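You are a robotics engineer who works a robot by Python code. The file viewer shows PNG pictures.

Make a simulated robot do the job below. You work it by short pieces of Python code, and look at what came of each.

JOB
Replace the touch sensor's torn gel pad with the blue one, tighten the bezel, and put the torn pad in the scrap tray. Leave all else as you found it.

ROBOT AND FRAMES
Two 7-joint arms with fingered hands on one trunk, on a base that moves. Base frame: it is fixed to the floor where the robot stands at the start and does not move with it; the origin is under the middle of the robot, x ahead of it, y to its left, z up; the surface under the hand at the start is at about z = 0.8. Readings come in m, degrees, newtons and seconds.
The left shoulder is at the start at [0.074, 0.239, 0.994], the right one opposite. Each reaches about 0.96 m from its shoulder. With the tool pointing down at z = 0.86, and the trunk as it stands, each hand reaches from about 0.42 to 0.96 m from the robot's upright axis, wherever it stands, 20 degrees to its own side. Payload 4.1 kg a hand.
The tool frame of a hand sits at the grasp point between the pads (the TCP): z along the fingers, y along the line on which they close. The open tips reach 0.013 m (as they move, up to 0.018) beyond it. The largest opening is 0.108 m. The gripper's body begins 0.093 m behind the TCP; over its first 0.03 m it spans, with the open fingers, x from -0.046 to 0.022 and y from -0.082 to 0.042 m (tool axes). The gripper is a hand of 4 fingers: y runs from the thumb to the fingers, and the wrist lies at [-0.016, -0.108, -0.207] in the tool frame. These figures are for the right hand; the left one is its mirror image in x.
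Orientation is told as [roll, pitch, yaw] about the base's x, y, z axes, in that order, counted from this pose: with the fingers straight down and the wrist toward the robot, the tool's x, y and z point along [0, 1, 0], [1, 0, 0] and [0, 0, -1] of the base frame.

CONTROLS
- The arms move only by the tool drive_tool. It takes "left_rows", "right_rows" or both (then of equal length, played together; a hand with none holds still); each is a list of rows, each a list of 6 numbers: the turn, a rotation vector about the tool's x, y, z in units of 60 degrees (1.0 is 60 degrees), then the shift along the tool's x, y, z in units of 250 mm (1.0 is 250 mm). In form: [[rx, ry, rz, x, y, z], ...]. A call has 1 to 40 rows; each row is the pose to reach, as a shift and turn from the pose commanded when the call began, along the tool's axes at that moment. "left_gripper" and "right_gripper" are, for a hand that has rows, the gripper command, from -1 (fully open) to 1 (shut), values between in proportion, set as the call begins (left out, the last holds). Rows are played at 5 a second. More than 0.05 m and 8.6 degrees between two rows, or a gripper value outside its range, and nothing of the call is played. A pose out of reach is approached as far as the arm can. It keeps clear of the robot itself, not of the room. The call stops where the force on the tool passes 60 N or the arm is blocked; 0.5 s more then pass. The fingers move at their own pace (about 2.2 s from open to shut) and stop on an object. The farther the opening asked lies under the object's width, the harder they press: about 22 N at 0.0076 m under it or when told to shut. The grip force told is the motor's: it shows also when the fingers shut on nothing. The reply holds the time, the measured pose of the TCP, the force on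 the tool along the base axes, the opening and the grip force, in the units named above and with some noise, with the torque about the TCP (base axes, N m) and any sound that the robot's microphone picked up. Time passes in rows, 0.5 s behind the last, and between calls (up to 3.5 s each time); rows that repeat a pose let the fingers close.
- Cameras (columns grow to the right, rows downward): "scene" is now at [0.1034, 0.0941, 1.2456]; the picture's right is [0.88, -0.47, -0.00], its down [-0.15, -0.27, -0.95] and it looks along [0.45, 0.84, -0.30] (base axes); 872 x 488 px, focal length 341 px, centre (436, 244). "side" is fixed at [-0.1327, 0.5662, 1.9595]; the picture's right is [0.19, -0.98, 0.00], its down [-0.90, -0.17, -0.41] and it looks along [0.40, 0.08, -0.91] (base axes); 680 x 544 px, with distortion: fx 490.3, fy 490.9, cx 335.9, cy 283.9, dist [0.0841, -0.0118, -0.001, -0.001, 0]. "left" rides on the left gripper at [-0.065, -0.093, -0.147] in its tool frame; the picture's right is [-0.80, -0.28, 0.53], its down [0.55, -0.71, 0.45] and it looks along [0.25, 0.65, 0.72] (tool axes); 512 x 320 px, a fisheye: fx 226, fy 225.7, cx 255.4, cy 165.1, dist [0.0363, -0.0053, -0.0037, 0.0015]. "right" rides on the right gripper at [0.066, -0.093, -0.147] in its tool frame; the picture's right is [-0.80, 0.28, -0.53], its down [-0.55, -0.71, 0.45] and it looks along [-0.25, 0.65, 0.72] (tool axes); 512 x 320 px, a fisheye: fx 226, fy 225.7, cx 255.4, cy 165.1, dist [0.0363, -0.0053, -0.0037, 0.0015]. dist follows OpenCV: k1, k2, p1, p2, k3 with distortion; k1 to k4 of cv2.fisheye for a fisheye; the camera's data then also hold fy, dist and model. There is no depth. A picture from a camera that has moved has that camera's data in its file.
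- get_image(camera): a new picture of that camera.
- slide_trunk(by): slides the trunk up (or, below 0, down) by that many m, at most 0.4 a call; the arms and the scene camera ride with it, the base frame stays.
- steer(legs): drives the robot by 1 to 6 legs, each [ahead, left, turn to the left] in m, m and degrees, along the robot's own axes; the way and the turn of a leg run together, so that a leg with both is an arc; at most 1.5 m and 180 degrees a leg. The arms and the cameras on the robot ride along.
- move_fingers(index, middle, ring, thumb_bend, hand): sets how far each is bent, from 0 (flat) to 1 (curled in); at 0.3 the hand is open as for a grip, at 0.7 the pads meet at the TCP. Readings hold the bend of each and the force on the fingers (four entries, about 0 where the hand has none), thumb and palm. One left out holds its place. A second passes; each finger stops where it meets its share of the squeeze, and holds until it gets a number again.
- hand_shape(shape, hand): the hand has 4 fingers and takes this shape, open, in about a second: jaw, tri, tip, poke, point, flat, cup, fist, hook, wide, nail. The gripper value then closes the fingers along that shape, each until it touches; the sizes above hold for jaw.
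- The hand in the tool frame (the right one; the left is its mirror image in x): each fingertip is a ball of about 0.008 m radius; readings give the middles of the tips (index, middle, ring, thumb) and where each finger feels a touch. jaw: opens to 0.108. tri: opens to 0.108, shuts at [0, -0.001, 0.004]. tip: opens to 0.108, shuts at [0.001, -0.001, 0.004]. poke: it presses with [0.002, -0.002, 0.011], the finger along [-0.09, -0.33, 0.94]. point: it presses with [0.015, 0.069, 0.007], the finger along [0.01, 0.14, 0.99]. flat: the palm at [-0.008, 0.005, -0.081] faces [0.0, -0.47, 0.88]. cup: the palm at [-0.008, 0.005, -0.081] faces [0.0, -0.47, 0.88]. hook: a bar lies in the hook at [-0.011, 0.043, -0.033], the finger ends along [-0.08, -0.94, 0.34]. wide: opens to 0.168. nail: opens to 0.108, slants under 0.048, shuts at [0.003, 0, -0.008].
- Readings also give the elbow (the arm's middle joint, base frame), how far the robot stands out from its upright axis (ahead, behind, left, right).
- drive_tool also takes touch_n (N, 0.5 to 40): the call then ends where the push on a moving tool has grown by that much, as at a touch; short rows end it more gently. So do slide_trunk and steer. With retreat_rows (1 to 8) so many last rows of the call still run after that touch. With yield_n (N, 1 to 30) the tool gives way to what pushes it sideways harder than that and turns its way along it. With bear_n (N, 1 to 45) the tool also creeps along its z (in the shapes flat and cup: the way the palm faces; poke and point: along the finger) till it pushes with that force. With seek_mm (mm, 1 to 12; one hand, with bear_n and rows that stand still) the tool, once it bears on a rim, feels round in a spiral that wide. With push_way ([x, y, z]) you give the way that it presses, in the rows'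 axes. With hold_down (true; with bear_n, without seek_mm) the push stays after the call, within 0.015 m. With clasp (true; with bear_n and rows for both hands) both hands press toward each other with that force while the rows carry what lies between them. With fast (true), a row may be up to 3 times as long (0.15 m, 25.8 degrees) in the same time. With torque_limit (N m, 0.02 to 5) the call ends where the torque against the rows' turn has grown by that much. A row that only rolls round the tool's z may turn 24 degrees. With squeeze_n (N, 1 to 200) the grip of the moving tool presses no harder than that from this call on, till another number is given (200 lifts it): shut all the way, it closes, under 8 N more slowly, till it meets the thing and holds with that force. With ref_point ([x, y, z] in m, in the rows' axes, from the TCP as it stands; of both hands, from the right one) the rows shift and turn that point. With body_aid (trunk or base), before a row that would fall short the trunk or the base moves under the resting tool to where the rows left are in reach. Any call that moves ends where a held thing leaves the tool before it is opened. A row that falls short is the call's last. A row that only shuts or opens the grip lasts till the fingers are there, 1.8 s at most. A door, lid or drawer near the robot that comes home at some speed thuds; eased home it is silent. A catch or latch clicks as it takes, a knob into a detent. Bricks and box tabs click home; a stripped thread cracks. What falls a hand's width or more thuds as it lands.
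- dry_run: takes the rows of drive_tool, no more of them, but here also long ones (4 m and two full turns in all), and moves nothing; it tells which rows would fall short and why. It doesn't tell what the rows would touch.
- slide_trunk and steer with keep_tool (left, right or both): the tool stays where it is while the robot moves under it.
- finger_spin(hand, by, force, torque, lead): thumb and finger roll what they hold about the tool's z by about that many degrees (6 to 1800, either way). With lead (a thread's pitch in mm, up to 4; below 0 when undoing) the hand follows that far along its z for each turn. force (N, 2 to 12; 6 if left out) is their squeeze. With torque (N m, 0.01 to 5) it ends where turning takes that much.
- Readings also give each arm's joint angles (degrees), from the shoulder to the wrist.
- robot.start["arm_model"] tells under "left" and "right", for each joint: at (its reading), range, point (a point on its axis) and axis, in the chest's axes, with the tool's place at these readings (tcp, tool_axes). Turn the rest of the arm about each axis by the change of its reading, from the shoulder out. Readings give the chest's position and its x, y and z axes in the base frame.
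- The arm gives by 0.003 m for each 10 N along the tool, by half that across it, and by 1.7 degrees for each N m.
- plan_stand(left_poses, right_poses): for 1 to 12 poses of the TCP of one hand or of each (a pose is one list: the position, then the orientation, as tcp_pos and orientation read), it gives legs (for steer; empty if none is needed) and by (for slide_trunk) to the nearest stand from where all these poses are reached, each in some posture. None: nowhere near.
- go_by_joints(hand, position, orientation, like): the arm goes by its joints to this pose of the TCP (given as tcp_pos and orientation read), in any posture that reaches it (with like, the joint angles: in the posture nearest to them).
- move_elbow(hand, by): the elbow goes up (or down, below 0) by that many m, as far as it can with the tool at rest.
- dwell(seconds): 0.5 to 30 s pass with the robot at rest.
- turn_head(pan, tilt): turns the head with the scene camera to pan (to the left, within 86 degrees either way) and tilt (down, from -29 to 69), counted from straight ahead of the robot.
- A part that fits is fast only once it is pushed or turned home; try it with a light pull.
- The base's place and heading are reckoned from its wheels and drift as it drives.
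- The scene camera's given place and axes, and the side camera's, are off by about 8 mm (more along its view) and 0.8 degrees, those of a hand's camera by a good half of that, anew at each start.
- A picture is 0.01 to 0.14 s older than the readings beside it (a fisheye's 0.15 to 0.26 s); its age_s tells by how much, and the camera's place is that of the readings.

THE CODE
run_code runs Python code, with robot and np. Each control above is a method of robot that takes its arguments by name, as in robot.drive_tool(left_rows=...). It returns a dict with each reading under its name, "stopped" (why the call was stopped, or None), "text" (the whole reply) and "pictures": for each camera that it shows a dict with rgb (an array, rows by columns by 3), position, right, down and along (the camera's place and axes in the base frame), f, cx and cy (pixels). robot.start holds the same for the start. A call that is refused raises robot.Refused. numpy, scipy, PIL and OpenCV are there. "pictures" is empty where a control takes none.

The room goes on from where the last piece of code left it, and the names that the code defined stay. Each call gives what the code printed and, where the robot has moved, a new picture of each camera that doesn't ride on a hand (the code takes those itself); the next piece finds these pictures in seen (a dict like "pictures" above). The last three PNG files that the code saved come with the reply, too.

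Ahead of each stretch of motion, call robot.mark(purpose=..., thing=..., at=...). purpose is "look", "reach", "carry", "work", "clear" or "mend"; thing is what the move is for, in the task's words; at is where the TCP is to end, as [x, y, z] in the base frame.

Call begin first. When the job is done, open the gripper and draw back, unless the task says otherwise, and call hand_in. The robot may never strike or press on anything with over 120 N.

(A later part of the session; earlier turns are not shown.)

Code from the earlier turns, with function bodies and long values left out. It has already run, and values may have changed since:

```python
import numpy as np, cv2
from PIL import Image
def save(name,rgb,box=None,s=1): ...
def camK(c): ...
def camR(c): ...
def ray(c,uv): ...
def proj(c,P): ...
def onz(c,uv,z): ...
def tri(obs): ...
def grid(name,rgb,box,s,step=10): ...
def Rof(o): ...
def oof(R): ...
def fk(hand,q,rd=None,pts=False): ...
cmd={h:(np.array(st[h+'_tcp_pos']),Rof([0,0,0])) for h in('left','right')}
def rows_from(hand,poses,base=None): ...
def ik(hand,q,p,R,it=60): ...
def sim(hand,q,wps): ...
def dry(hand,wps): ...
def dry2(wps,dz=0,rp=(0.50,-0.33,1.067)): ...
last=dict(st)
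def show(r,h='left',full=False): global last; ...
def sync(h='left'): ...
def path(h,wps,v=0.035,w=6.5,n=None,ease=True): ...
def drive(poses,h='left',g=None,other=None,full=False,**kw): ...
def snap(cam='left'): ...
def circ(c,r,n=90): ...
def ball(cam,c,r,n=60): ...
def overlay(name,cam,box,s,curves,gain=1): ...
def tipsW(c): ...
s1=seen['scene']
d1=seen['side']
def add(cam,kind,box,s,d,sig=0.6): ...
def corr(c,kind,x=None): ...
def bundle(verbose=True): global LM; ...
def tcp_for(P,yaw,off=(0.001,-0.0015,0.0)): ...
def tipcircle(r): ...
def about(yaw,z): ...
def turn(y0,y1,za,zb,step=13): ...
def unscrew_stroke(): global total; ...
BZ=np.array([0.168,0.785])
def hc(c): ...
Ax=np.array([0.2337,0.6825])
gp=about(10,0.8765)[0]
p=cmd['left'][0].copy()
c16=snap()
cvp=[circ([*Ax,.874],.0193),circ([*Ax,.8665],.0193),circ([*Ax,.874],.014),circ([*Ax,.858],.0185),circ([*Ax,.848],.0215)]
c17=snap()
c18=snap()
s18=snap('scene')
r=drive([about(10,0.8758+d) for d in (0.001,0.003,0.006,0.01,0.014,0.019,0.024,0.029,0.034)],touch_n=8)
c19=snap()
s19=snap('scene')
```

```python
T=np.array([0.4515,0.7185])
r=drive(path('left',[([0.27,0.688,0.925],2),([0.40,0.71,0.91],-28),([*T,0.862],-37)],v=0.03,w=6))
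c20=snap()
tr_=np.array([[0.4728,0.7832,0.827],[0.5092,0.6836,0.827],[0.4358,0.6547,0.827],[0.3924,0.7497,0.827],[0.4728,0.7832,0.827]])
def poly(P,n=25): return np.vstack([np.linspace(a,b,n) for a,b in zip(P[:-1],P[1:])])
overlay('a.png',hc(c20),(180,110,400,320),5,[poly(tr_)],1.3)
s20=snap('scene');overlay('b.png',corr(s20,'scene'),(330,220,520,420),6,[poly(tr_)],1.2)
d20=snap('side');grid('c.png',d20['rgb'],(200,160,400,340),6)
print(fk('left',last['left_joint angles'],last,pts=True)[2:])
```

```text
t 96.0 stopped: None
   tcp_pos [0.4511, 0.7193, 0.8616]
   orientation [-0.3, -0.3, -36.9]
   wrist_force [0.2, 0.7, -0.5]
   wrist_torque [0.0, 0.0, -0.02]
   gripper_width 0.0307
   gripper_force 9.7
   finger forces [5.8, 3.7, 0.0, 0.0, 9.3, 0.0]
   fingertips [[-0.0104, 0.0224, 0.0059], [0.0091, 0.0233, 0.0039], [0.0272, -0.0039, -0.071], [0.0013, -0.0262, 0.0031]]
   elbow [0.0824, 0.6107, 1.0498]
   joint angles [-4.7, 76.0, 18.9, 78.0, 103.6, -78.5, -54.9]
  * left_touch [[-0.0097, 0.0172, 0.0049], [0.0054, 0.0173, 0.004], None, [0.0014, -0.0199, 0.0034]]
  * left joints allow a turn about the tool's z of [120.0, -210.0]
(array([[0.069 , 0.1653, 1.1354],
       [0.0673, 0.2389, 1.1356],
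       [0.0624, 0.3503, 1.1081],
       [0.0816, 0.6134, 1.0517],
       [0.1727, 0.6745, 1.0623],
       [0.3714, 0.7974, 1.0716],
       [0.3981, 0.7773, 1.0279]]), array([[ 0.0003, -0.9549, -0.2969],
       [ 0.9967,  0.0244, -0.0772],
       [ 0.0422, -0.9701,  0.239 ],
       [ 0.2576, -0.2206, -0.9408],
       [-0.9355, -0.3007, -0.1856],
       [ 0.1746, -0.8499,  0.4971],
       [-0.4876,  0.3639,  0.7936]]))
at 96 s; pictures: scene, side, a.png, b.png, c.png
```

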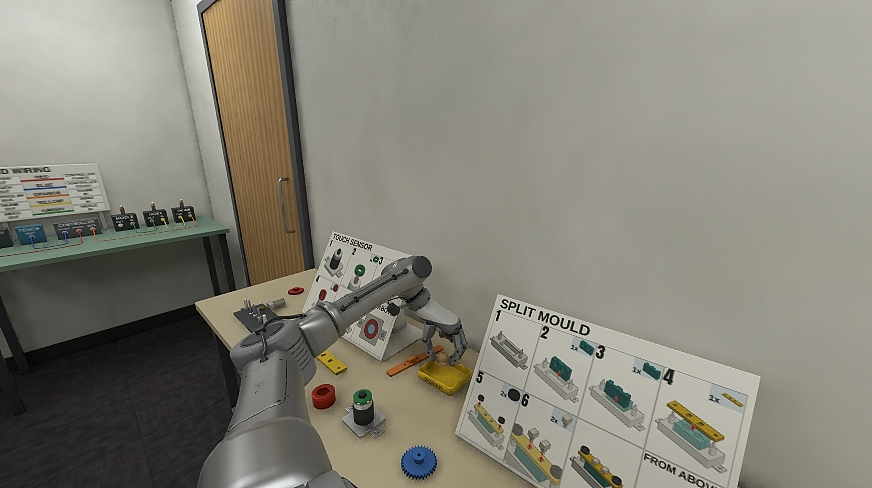

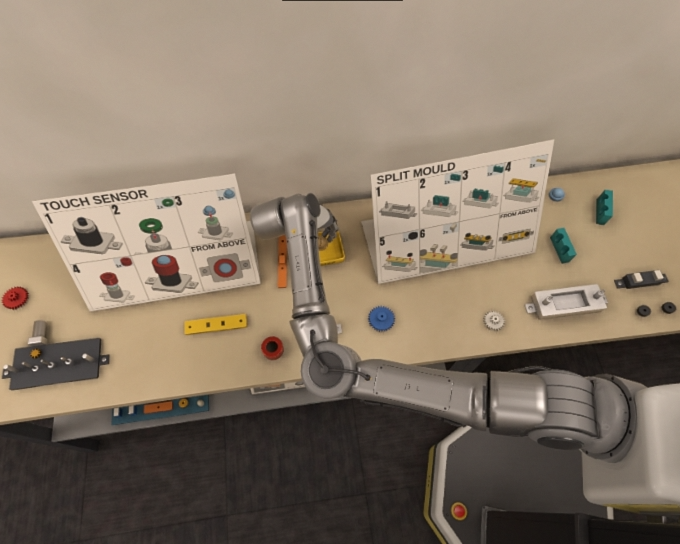

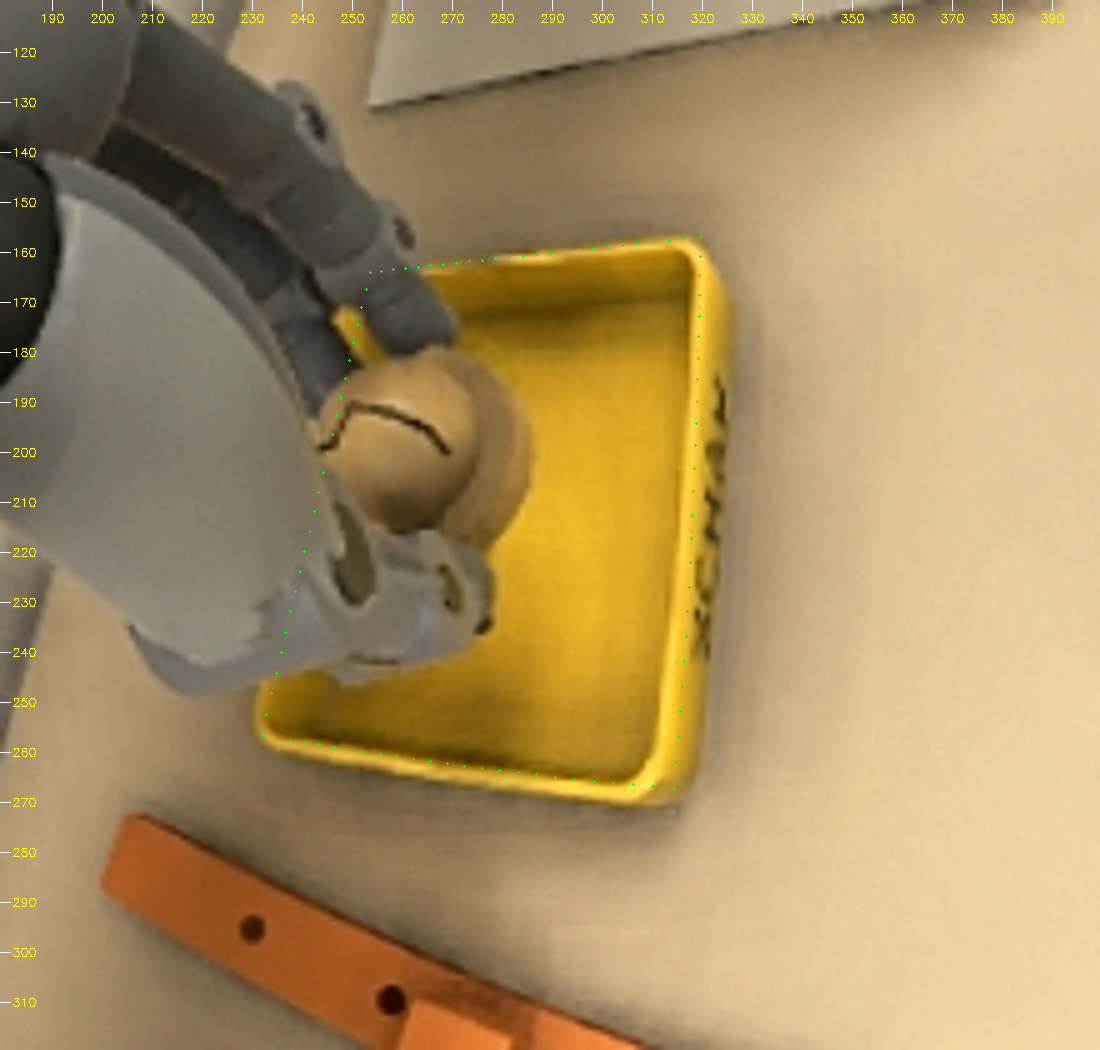

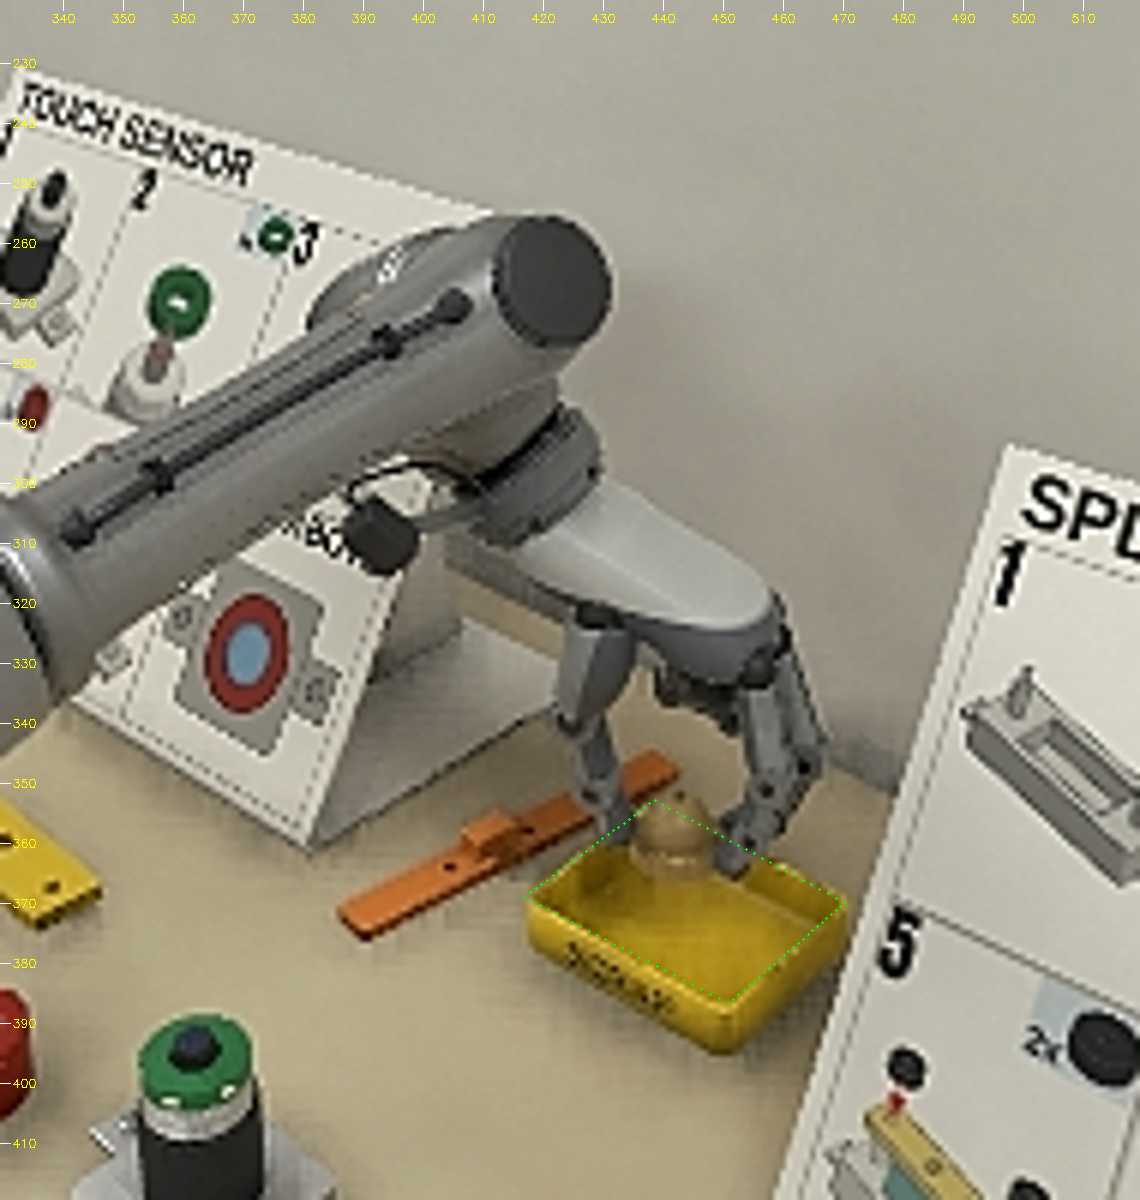

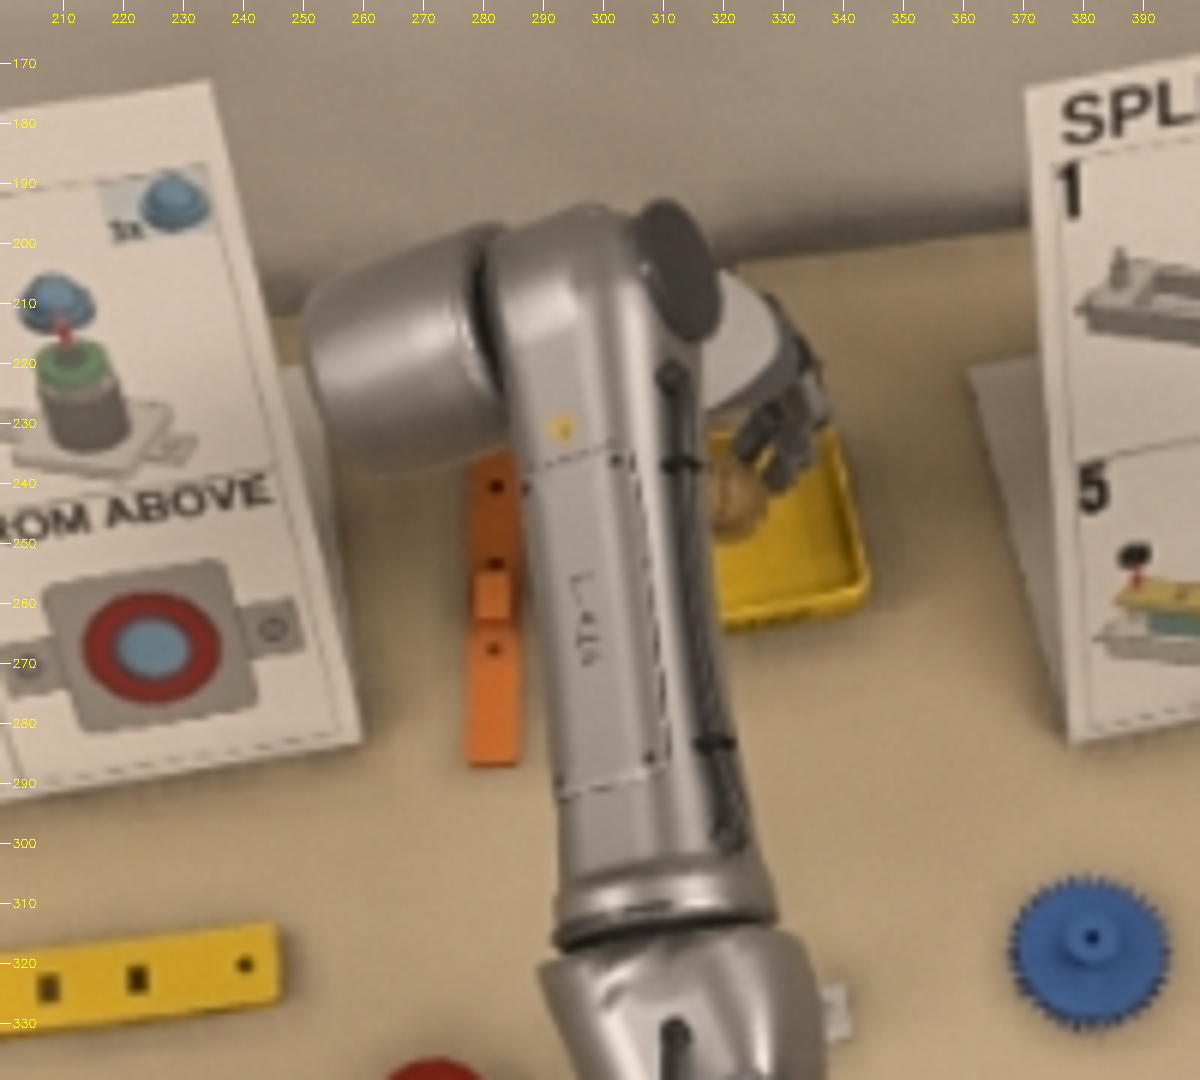

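```python
r=drive([(np.array([*T,z]),Rof([0,0,-37])) for z in (0.857,0.849,0.841,0.833,0.827,0.822,0.819,0.817,0.815,0.813,0.811)],touch_n=1.5)
c21=snap();overlay('a.png',hc(c21),(180,110,400,320),5,[poly(tr_)],1.3)
s21=snap('scene');overlay('b.png',corr(s21,'scene'),(400,320,490,410),10,[poly(tr_)],1.2)
```

```text
t 98.9 stopped: stopped in row 10 (left hand): the force on the tool changed by as much as was asked; the commanded pose now lies on the row's line, as far along as the tool got
   tcp_pos [0.4496, 0.7206, 0.8176]
   orientation [-0.1, -0.3, -36.8]
   wrist_force [0.0, -0.1, -1.0]
   wrist_torque [0.01, 0.02, 0.02]
   gripper_width 0.0306
   gripper_force 9.5
   finger forces [5.7, 3.7, 0.1, 0.1, 9.9, 0.0]
   fingertips [[-0.0104, 0.0224, 0.0059], [0.0091, 0.0233, 0.0039], [0.0272, -0.0039, -0.071], [0.0013, -0.0262, 0.0031]]
   elbow [0.0842, 0.6098, 1.0304]
   joint angles [-4.0, 72.5, 16.4, 76.5, 101.1, -76.4, -57.5]
  * left_touch [[-0.0098, 0.0171, 0.0046], [0.0059, 0.0177, 0.0036], None, [-0.0001, -0.0214, 0.0039]]
  * left joints allow a turn about the tool's z of [120.0, -210.0]
  * stopped in row 10 (left hand) the force on the tool changed by as much as was asked; the commanded pose now lies on the row's line, as far along as the tool got
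at 99 s; pictures: scene, side, a.png, b.png
```

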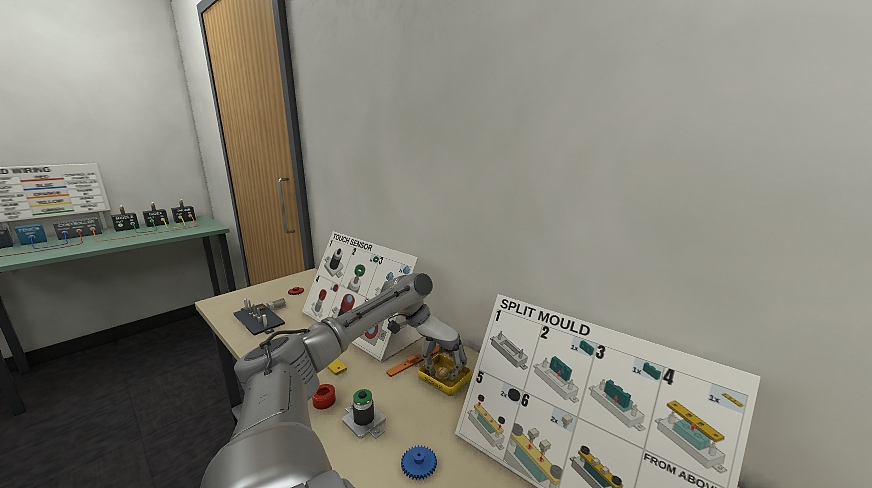

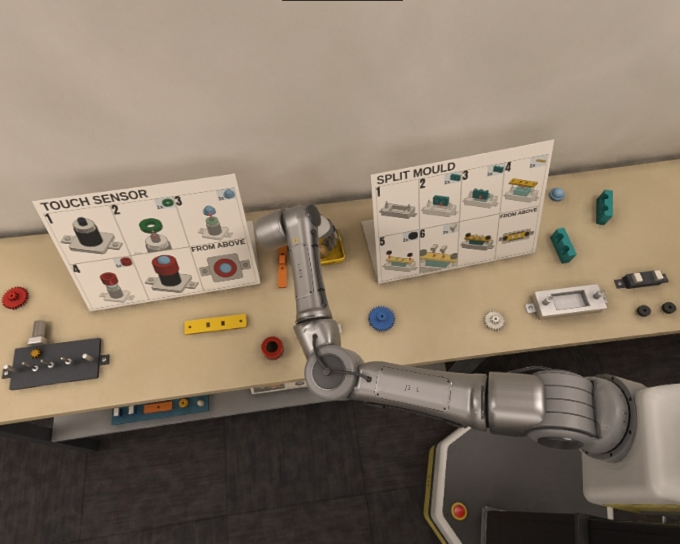

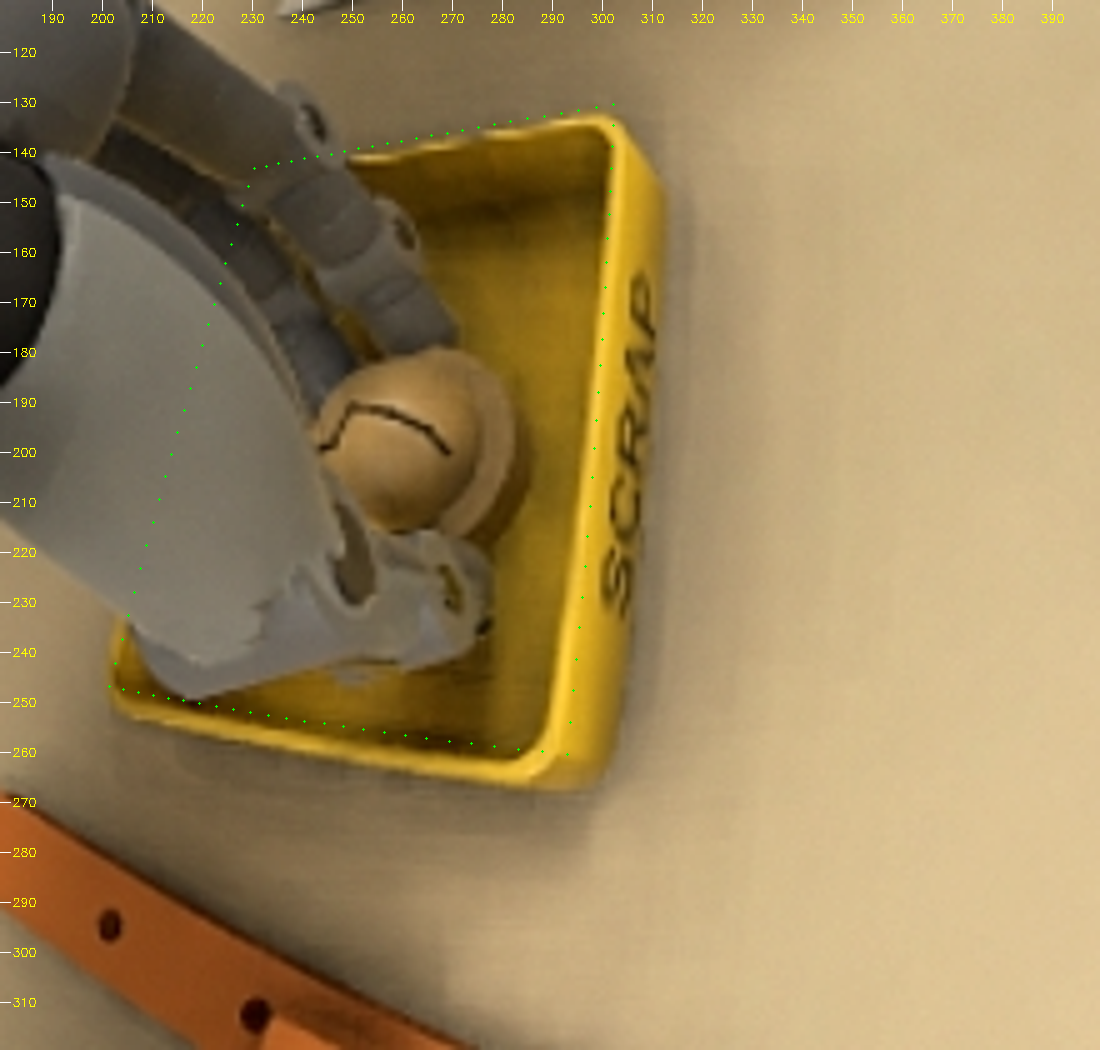

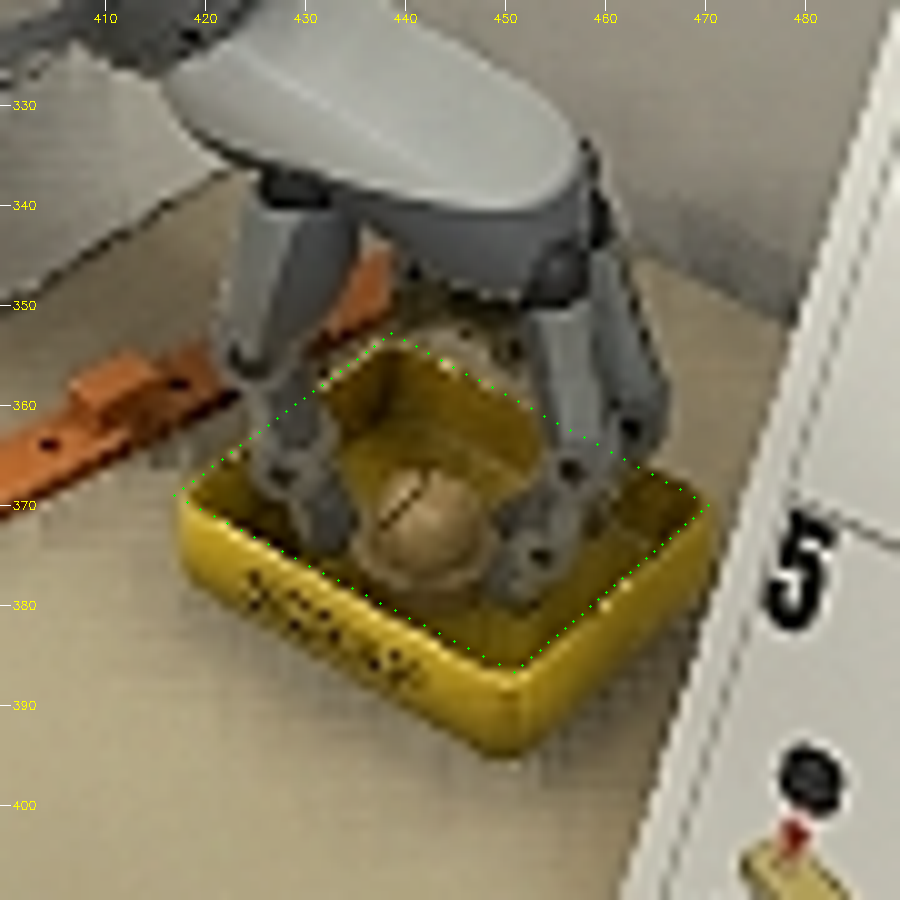

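```python
cmd['left']=(cmd['left'][0],Rof([-0.15,-0.3,-36.9]))
p=cmd['left'][0].copy()
B=np.array([0.7413,0.1184])
robot.mark(purpose='clear',thing='torn gel pad',at=[p[0],p[1],0.87])
drive([cmd['left']]*2+[(p+[0,0,d],Rof([0,0,-37])) for d in (0.004,0.012,0.026,0.042)],g=0.17)
c22=snap()
route=[([0.425,0.705,0.92],-38),([0.36,0.62,0.975],-44),([0.385,0.46,0.98],-50),([0.48,0.24,0.975],-42),([0.60,0.09,0.96],-5),([0.70,0.10,0.92],22)]
Lp=path('left',route,v=0.04,w=6.5);print(len(Lp))
dr=robot.dry_run(left_rows=rows_from('left',Lp+[(np.array([*B,0.86]),Rof([0,0,25])),(np.array([*B,0.812]),Rof([0,0,25]))]));print(dr['text'])
nb=np.array([0.922,0.388]);ub=np.array([0.388,-0.922])
def board_gap(P):
    P=np.atleast_2d(P);a=np.array([0.387,0.5572,0.803]);e1=np.array([0.551,0.1681,0.803])-a;e2=np.array([0.524,0.6149,1.0637])-a
    s=np.clip((P-a)@e1/(e1@e1),0,1);t=np.clip((P-a)@e2/(e2@e2),0,1);return np.linalg.norm(P-a-np.outer(s,e1)-np.outer(t,e2),axis=1)
hp=np.array([[x,y,z] for x in(-.025,.051) for y in(-.06,.06) for z in(0.0,-.07,-.14)]+[[-.065,-.093,-.147],[.016,-.108,-.207]])
print([round(float(board_gap(p_+hp@R_.T).min()),3) for p_,R_ in Lp])
overlay('a.png',hc(c22),(180,110,400,320),5,[poly(tr_)],1.3)
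```

```text
t 101.4 stopped: None
   tcp_pos [0.4504, 0.7209, 0.86]
   orientation [-0.3, 0.1, -36.6]
   wrist_force [-0.3, -0.3, -0.5]
   wrist_torque [0.05, 0.04, 0.03]
   gripper_width 0.0438
   gripper_force 0.1
   finger forces [0.0, 0.0, 0.1, 0.0, 0.0, 0.1]
   fingertips [[-0.0086, 0.0298, 0.0047], [0.0089, 0.0303, 0.0041], [0.0275, -0.0081, -0.0601], [0.0034, -0.0305, 0.0031]]
   elbow [0.0818, 0.6123, 1.05]
   joint angles [-4.5, 75.7, 19.0, 78.0, 102.7, -79.1, -54.6]
  * left joints allow a turn about the tool's z of [120.0, -210.0]
28
left hand would fall short: row 20, 21, 22, 23, 24, 25, 26, 27, 28, 29, 30 (row 20: joint 1, 2 at its end (1 is at the shoulder); short by 0.017 m and 3.0 degrees; another posture of the arm reaches the last pose; with body_aid the robot looks for a place from which the rows are in reach)
left fingertips at the last pose, as now bent (base frame): [[0.773, 0.122, 0.805], [0.766, 0.138, 0.806], [0.724, 0.138, 0.87], [0.713, 0.107, 0.807]]
[0.063, 0.063, 0.057, 0.049, 0.061, 0.04, 0.038, 0.048, 0.057, 0.064, 0.068, 0.07, 0.069, 0.067, 0.063, 0.058, 0.051, 0.044, 0.043, 0.053, 0.064, 0.072, 0.074, 0.075, 0.072, 0.068, 0.069, 0.07]
at 101 s; pictures: scene, side, a.png
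```

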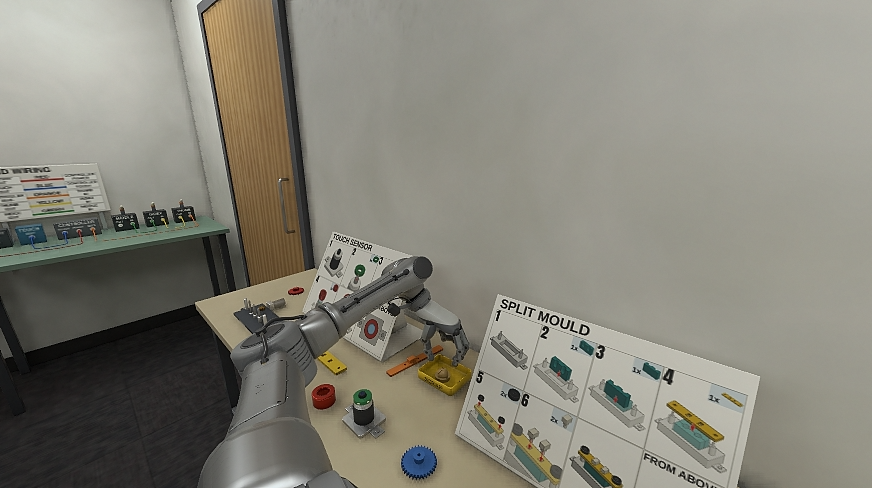

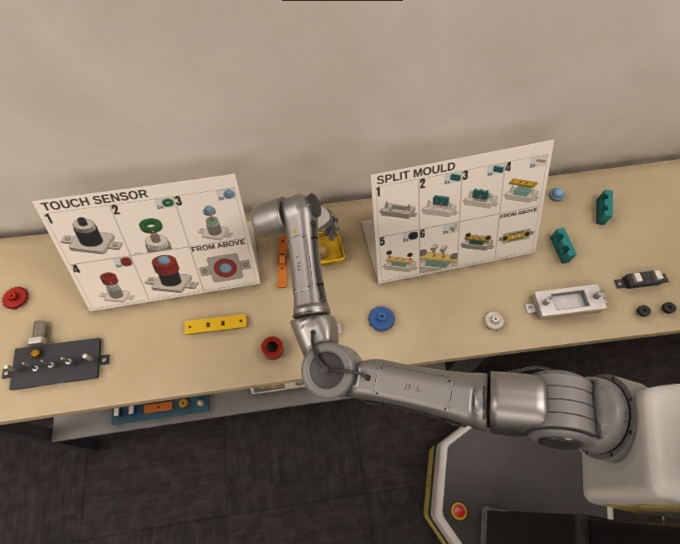

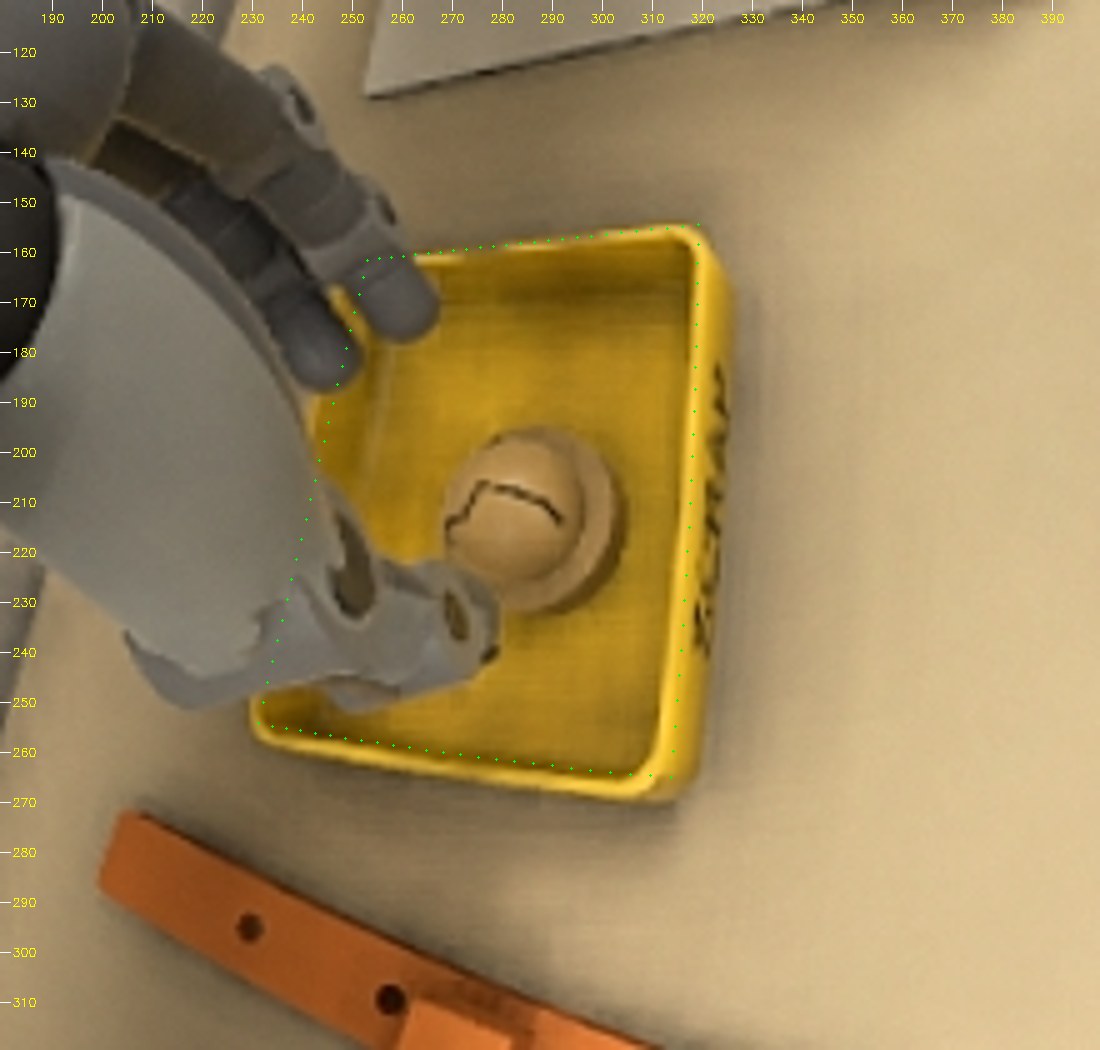

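```python
tail=[(np.array([*B,0.86]),Rof([0,0,25])),(np.array([*B,0.812]),Rof([0,0,25]))]
cands={
 'low':[([0.40,0.70,0.885],-40),([0.33,0.60,0.895],-48),([0.345,0.45,0.895],-55),([0.44,0.24,0.90],-50),([0.57,0.08,0.91],-12),([0.70,0.10,0.90],22)],
 'low70':[([0.40,0.70,0.885],-45),([0.335,0.60,0.895],-60),([0.35,0.45,0.895],-70),([0.44,0.24,0.90],-65),([0.57,0.08,0.91],-22),([0.70,0.10,0.90],22)],
 'mid':[([0.42,0.70,0.91],-40),([0.36,0.61,0.94],-55),([0.385,0.46,0.94],-65),([0.475,0.24,0.94],-60),([0.59,0.08,0.94],-20),([0.70,0.10,0.91],22)],
 'high':[([0.43,0.71,0.96],-37),([0.42,0.62,1.04],-42),([0.46,0.47,1.05],-48),([0.55,0.25,1.05],-42),([0.64,0.10,1.02],-8),([0.71,0.10,0.93],22)],
 'over':[([0.44,0.715,0.98],-37),([0.46,0.66,1.08],-40),([0.53,0.50,1.11],-42),([0.62,0.28,1.11],-35),([0.70,0.11,1.08],0),([0.73,0.11,0.94],22)],
}
for n,rt in cands.items():
    Lp=path('left',rt,v=0.04,w=6.5)
    dr=robot.dry_run(left_rows=rows_from('left',Lp+tail))
    print(n,len(Lp),dr['text'].split('\n')[0][:170],'gap',min(round(float(board_gap(p_+hp@R_.T).min()),3) for p_,R_ in Lp))
```

```text
low 29 left hand would fall short: row 15, 16, 17, 18, 19, 20, 21, 22, 23, 24, 25, 26, 27, 28, 29, 30, 31 (row 15: joint 2, 5 at its end (1 is at the shoulder); short by 0.008 m gap 0.025
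low70 31 every row is in reach gap 0.026
mid 30 every row is in reach gap 0.024
high 29 every row is in reach gap 0.013
over 29 every row is in reach gap 0.039
at 101 s; pictures: scene, side
```

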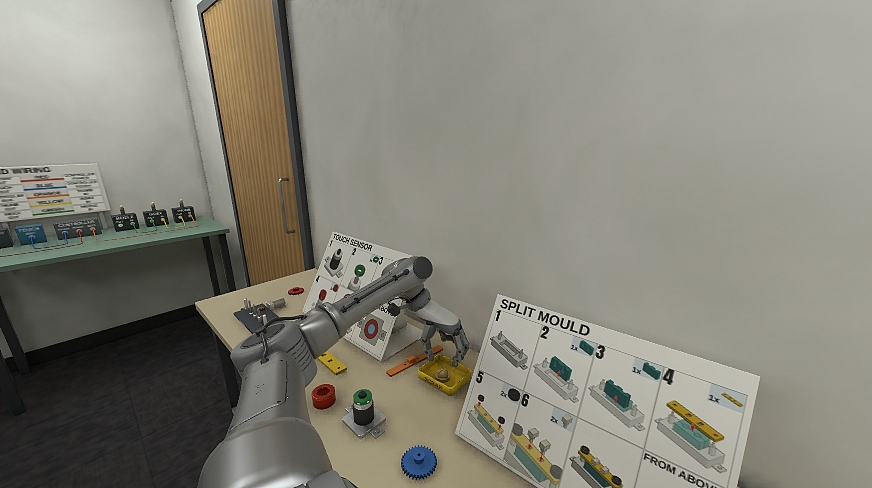

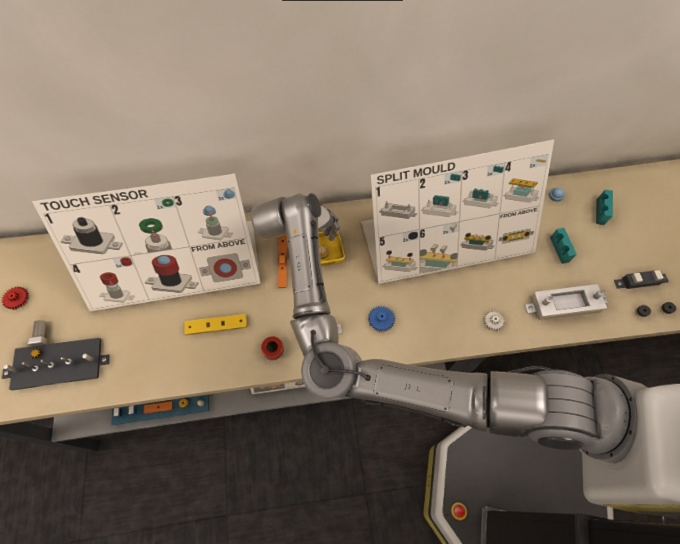

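```python
over=[([0.435,0.715,0.98],-37),([0.445,0.67,1.085],-40),([0.52,0.50,1.125],-42),([0.615,0.27,1.125],-33),([0.70,0.105,1.08],3),([0.732,0.11,0.95],23)]
Lp=path('left',over,v=0.04,w=6.5)
dr=robot.dry_run(left_rows=rows_from('left',Lp+tail));gap=min(float(board_gap(p_+hp@R_.T).min()) for p_,R_ in Lp)
print(len(Lp),dr['text'].split('\n')[0],gap)
if 'every row' in dr['text'] and gap>0.04:
    robot.mark(purpose='reach',thing='blue gel pad',at=[*B,0.812])
    r=drive(Lp,g=-0.05)
    c23=snap()
    cb=[circ([*B,.8075],.019),circ([*B,.80],.019)]
    overlay('a.png',hc(c23),(200,120,400,300),5,cb,1.3)
    print(fk('left',last['left_joint angles'],last,pts=True)[2:])
```

```text
29 every row is in reach 0.044733999268428686
t 108.0 stopped: None
   tcp_pos [0.7337, 0.1057, 0.9482]
   orientation [0.2, -0.2, 23.2]
   wrist_force [0.1, -0.4, 0.5]
   wrist_torque [0.01, -0.01, 0.0]
   gripper_width 0.0549
   gripper_force 0.1
   finger forces [0.0, 0.1, 0.1, 0.1, 0.0, 0.0]
   fingertips [[-0.0089, 0.0361, 0.0049], [0.0092, 0.0363, 0.004], [0.0275, -0.0081, -0.0601], [0.003, -0.0367, 0.0024]]
   elbow [0.447, 0.3614, 1.0763]
   joint angles [71.5, 36.4, -60.5, 97.8, 42.3, -99.8, 89.3]
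  * left joints allow a turn about the tool's z of [150.0, -100.0]
(array([[0.0694, 0.1622, 1.1321],
       [0.09  , 0.2314, 1.1467],
       [0.1928, 0.2777, 1.1251],
       [0.4463, 0.3576, 1.0783],
       [0.5081, 0.2667, 1.0874],
       [0.6233, 0.0759, 1.1579],
       [0.6539, 0.0893, 1.1141]]), array([[-0.0001, -0.9542, -0.299 ],
       [ 0.3176, -0.2835,  0.9049],
       [-0.8955, -0.4035,  0.1878],
       [-0.1228, -0.1816, -0.9757],
       [-0.3023,  0.9432, -0.1375],
       [-0.7271, -0.3215, -0.6066],
       [-0.556 , -0.2428,  0.795 ]]))
at 108 s; pictures: scene, side, a.png
```

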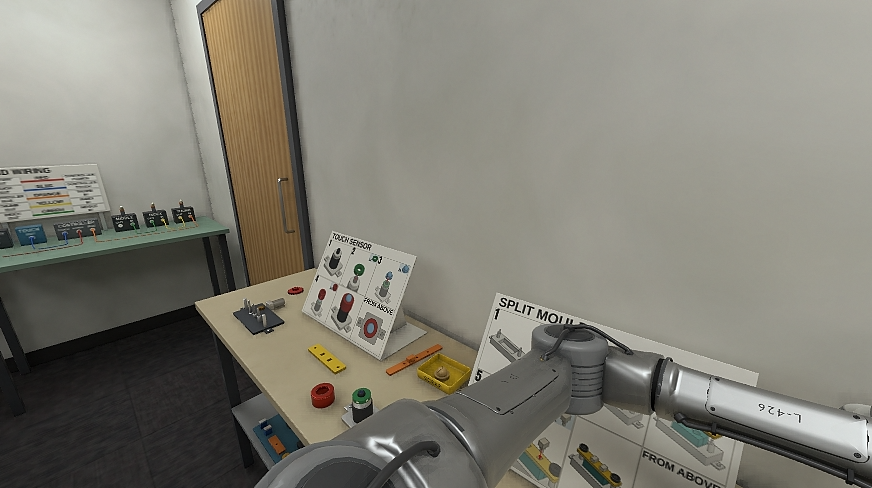

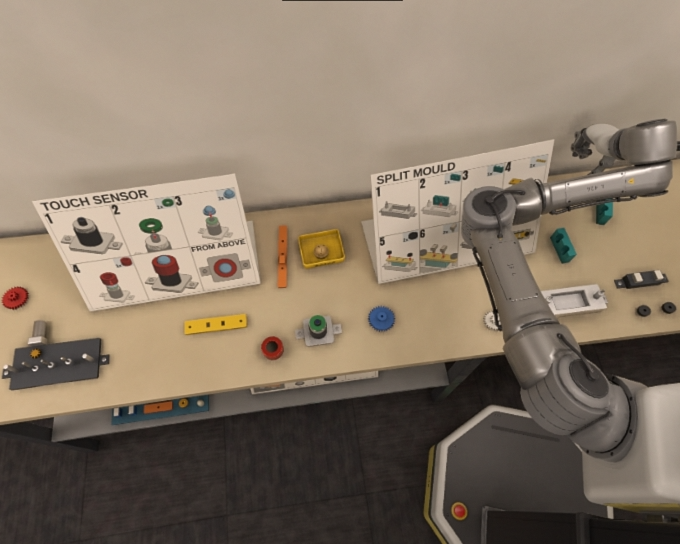

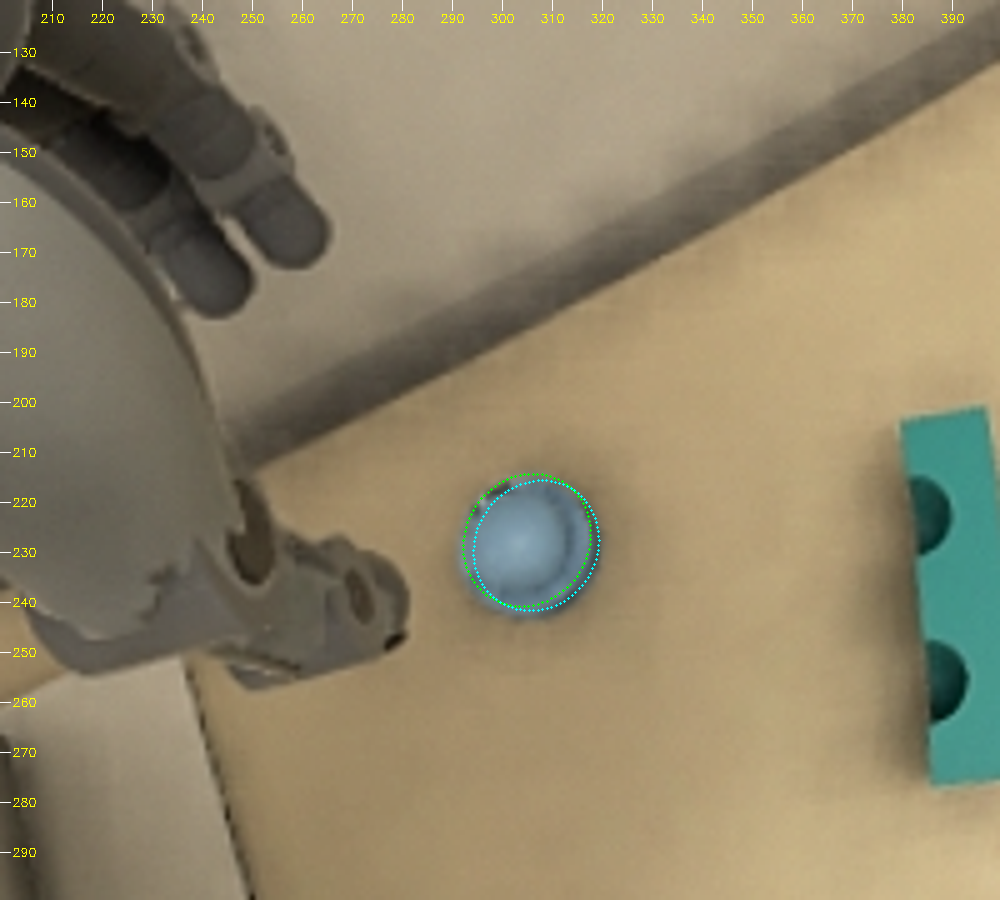

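```python
cmd['left']=(np.array(last['left_tcp_pos']),Rof([0.15,-0.15,23.1]))
OFFP=np.array([0.0002,-0.0012,0])
B=np.array([0.7407,0.1188])
gb=tcp_for([*B,0.84],25,OFFP)
r=drive(path('left',[(gb+[0,0,0.04],25),(gb,25)],v=0.025))
c24=snap()
cb=[circ([*B,.8075],.019),circ([*B,.80],.019)]
overlay('a.png',hc(c24),(225,145,325,255),10,cb+[ball(hc(c24),t,.007) for t in tipsW(c24)[[0,1,3]]],1.3)
Pj=fk('left',last['left_joint angles'],last,pts=True)[2];print(board_gap(Pj),cmd['left'][0])
```

```text
t 110.0 stopped: None
   tcp_pos [0.7412, 0.1188, 0.8394]
   orientation [0.2, 0.3, 24.6]
   wrist_force [0.0, -0.3, -0.5]
   wrist_torque [0.02, 0.0, -0.04]
   gripper_width 0.0549
   gripper_force 0.1
   finger forces [0.0, 0.1, 0.0, 0.1, 0.0, 0.1]
   fingertips [[-0.0089, 0.0361, 0.0049], [0.0092, 0.0363, 0.004], [0.0275, -0.0081, -0.0601], [0.003, -0.0367, 0.0024]]
   elbow [0.4321, 0.3614, 1.0248]
   joint angles [63.6, 34.4, -66.2, 92.5, 34.6, -90.5, 92.1]
  * left joints allow a turn about the tool's z of [140.0, -90.0]
[0.5514 0.5181 0.4055 0.1414 0.11   0.1355 0.1108] [0.7419 0.1191 0.84  ]
at 110 s; pictures: scene, side, a.png
```

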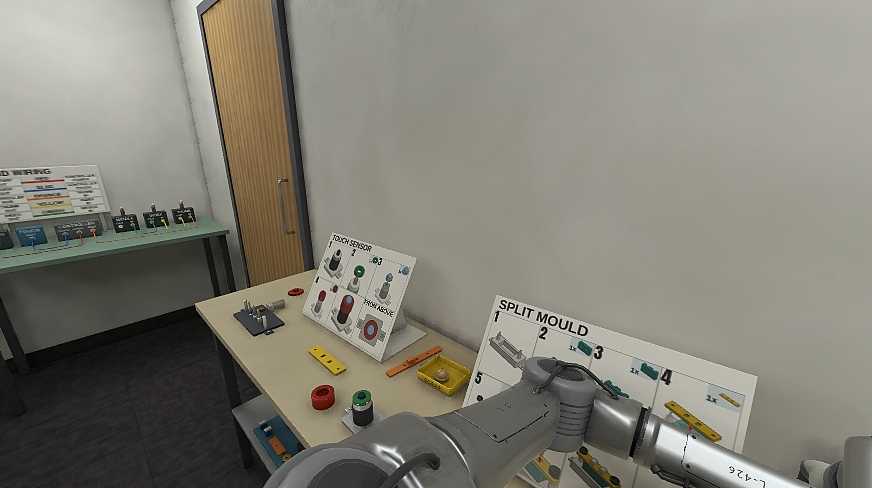

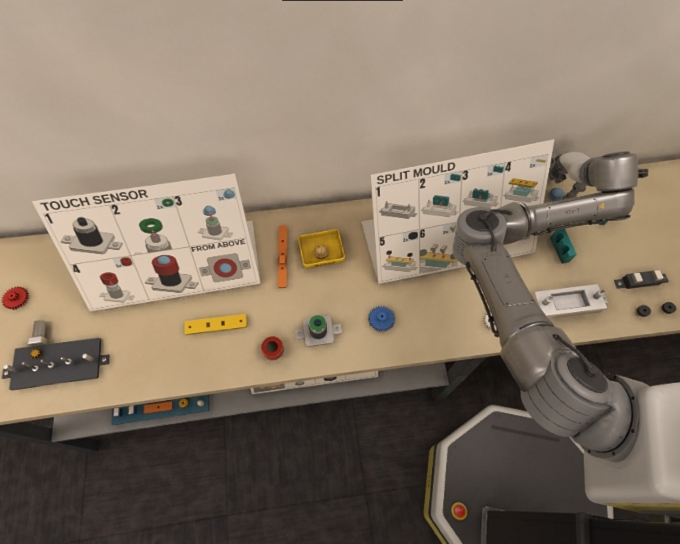

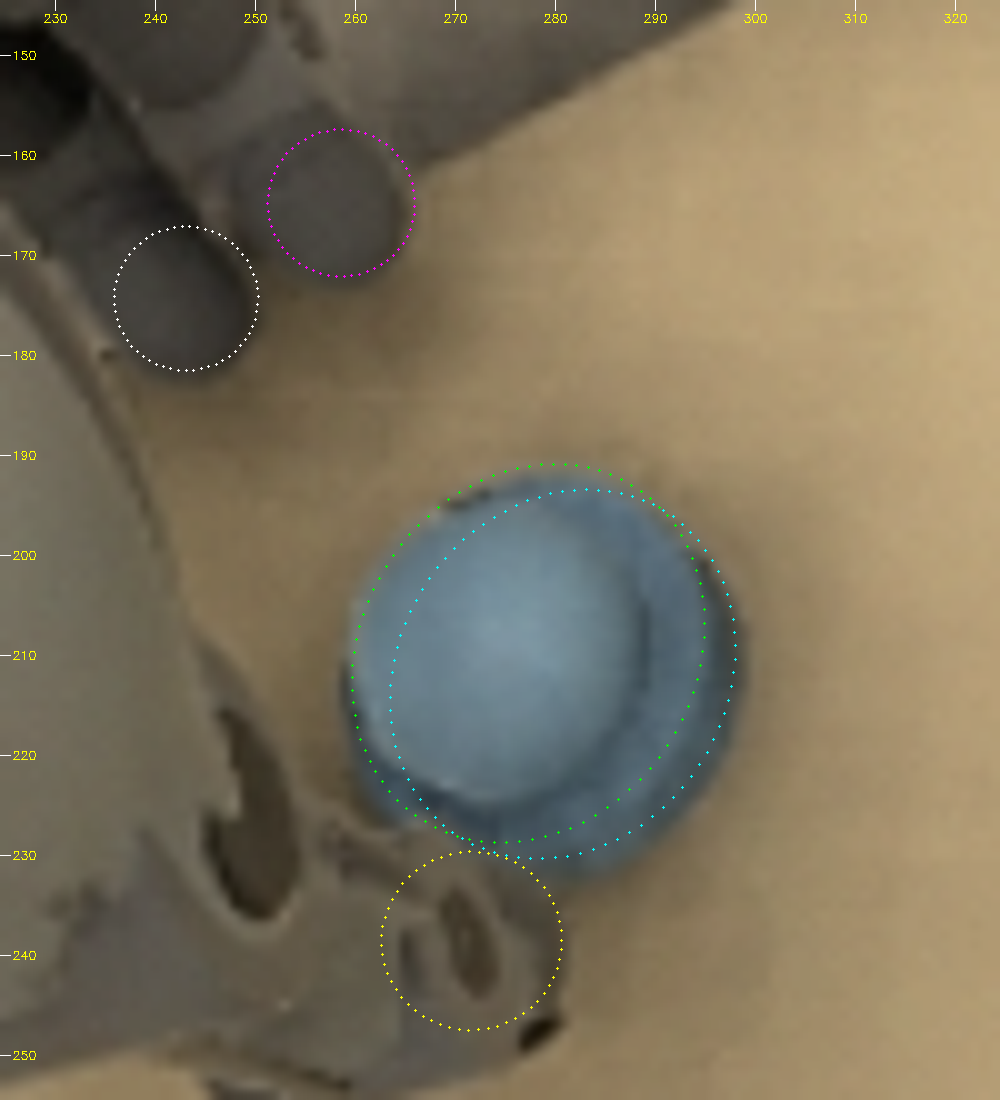

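```python
h=hc(c24);uv=proj(h,[*B,0.804])[0];Bn=onz(h,uv+[0.1,1.3],0.804)[:2];print(Bn-B)
B=Bn
cmd['left']=(cmd['left'][0]+[-0.0005,-0.0002,-0.0004],Rof([0.15,0.2,24.8]))
def atB(z): return (tcp_for([*B,z],25,OFFP),Rof([0,0,25]))
r=drive([atB(z) for z in (0.835,0.829,0.823,0.819,0.8165,0.8145,0.813,0.8118,0.8108,0.810)],touch_n=1.5)
c25=snap()
cb=[circ([*B,.8075],.019),circ([*B,.80],.019)]
Image.fromarray(np.hstack([overlay(None,hc(c25),(220,150,320,260),7,cb+[ball(hc(c25),t,.007) for t in tipsW(c25)[[0,1,3]]],1.5),overlay(None,hc(c17),(220,150,320,260),7,cvp[:2],1.3)])).save('a.png')
```

```text
[-0.0013 -0.0002]
t 112.3 stopped: stopped in row 9 (left hand): the force on the tool changed by as much as was asked; the commanded pose now lies on the row's line, as far along as the tool got
   tcp_pos [0.7403, 0.1203, 0.8136]
   orientation [-0.1, 0.0, 25.1]
   wrist_force [-0.1, 1.0, 0.1]
   wrist_torque [-0.03, -0.03, -0.01]
   gripper_width 0.0549
   gripper_force 0.1
   finger forces [0.5, 0.0, 0.1, 0.1, 0.0, 0.0]
   fingertips [[-0.0089, 0.0361, 0.0049], [0.0092, 0.0363, 0.004], [0.0275, -0.0081, -0.0601], [0.003, -0.0367, 0.0024]]
   elbow [0.4248, 0.3628, 1.0087]
   joint angles [61.5, 33.5, -67.1, 91.1, 32.0, -88.6, 93.1]
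  * left_touch [[-0.0147, 0.0383, 0.0125], None, None, None]
  * left joints allow a turn about the tool's z of [140.0, -90.0]
  * stopped in row 9 (left hand) the force on the tool changed by as much as was asked; the commanded pose now lies on the row's line, as far along as the tool got
at 112 s; pictures: scene, side, a.png
```

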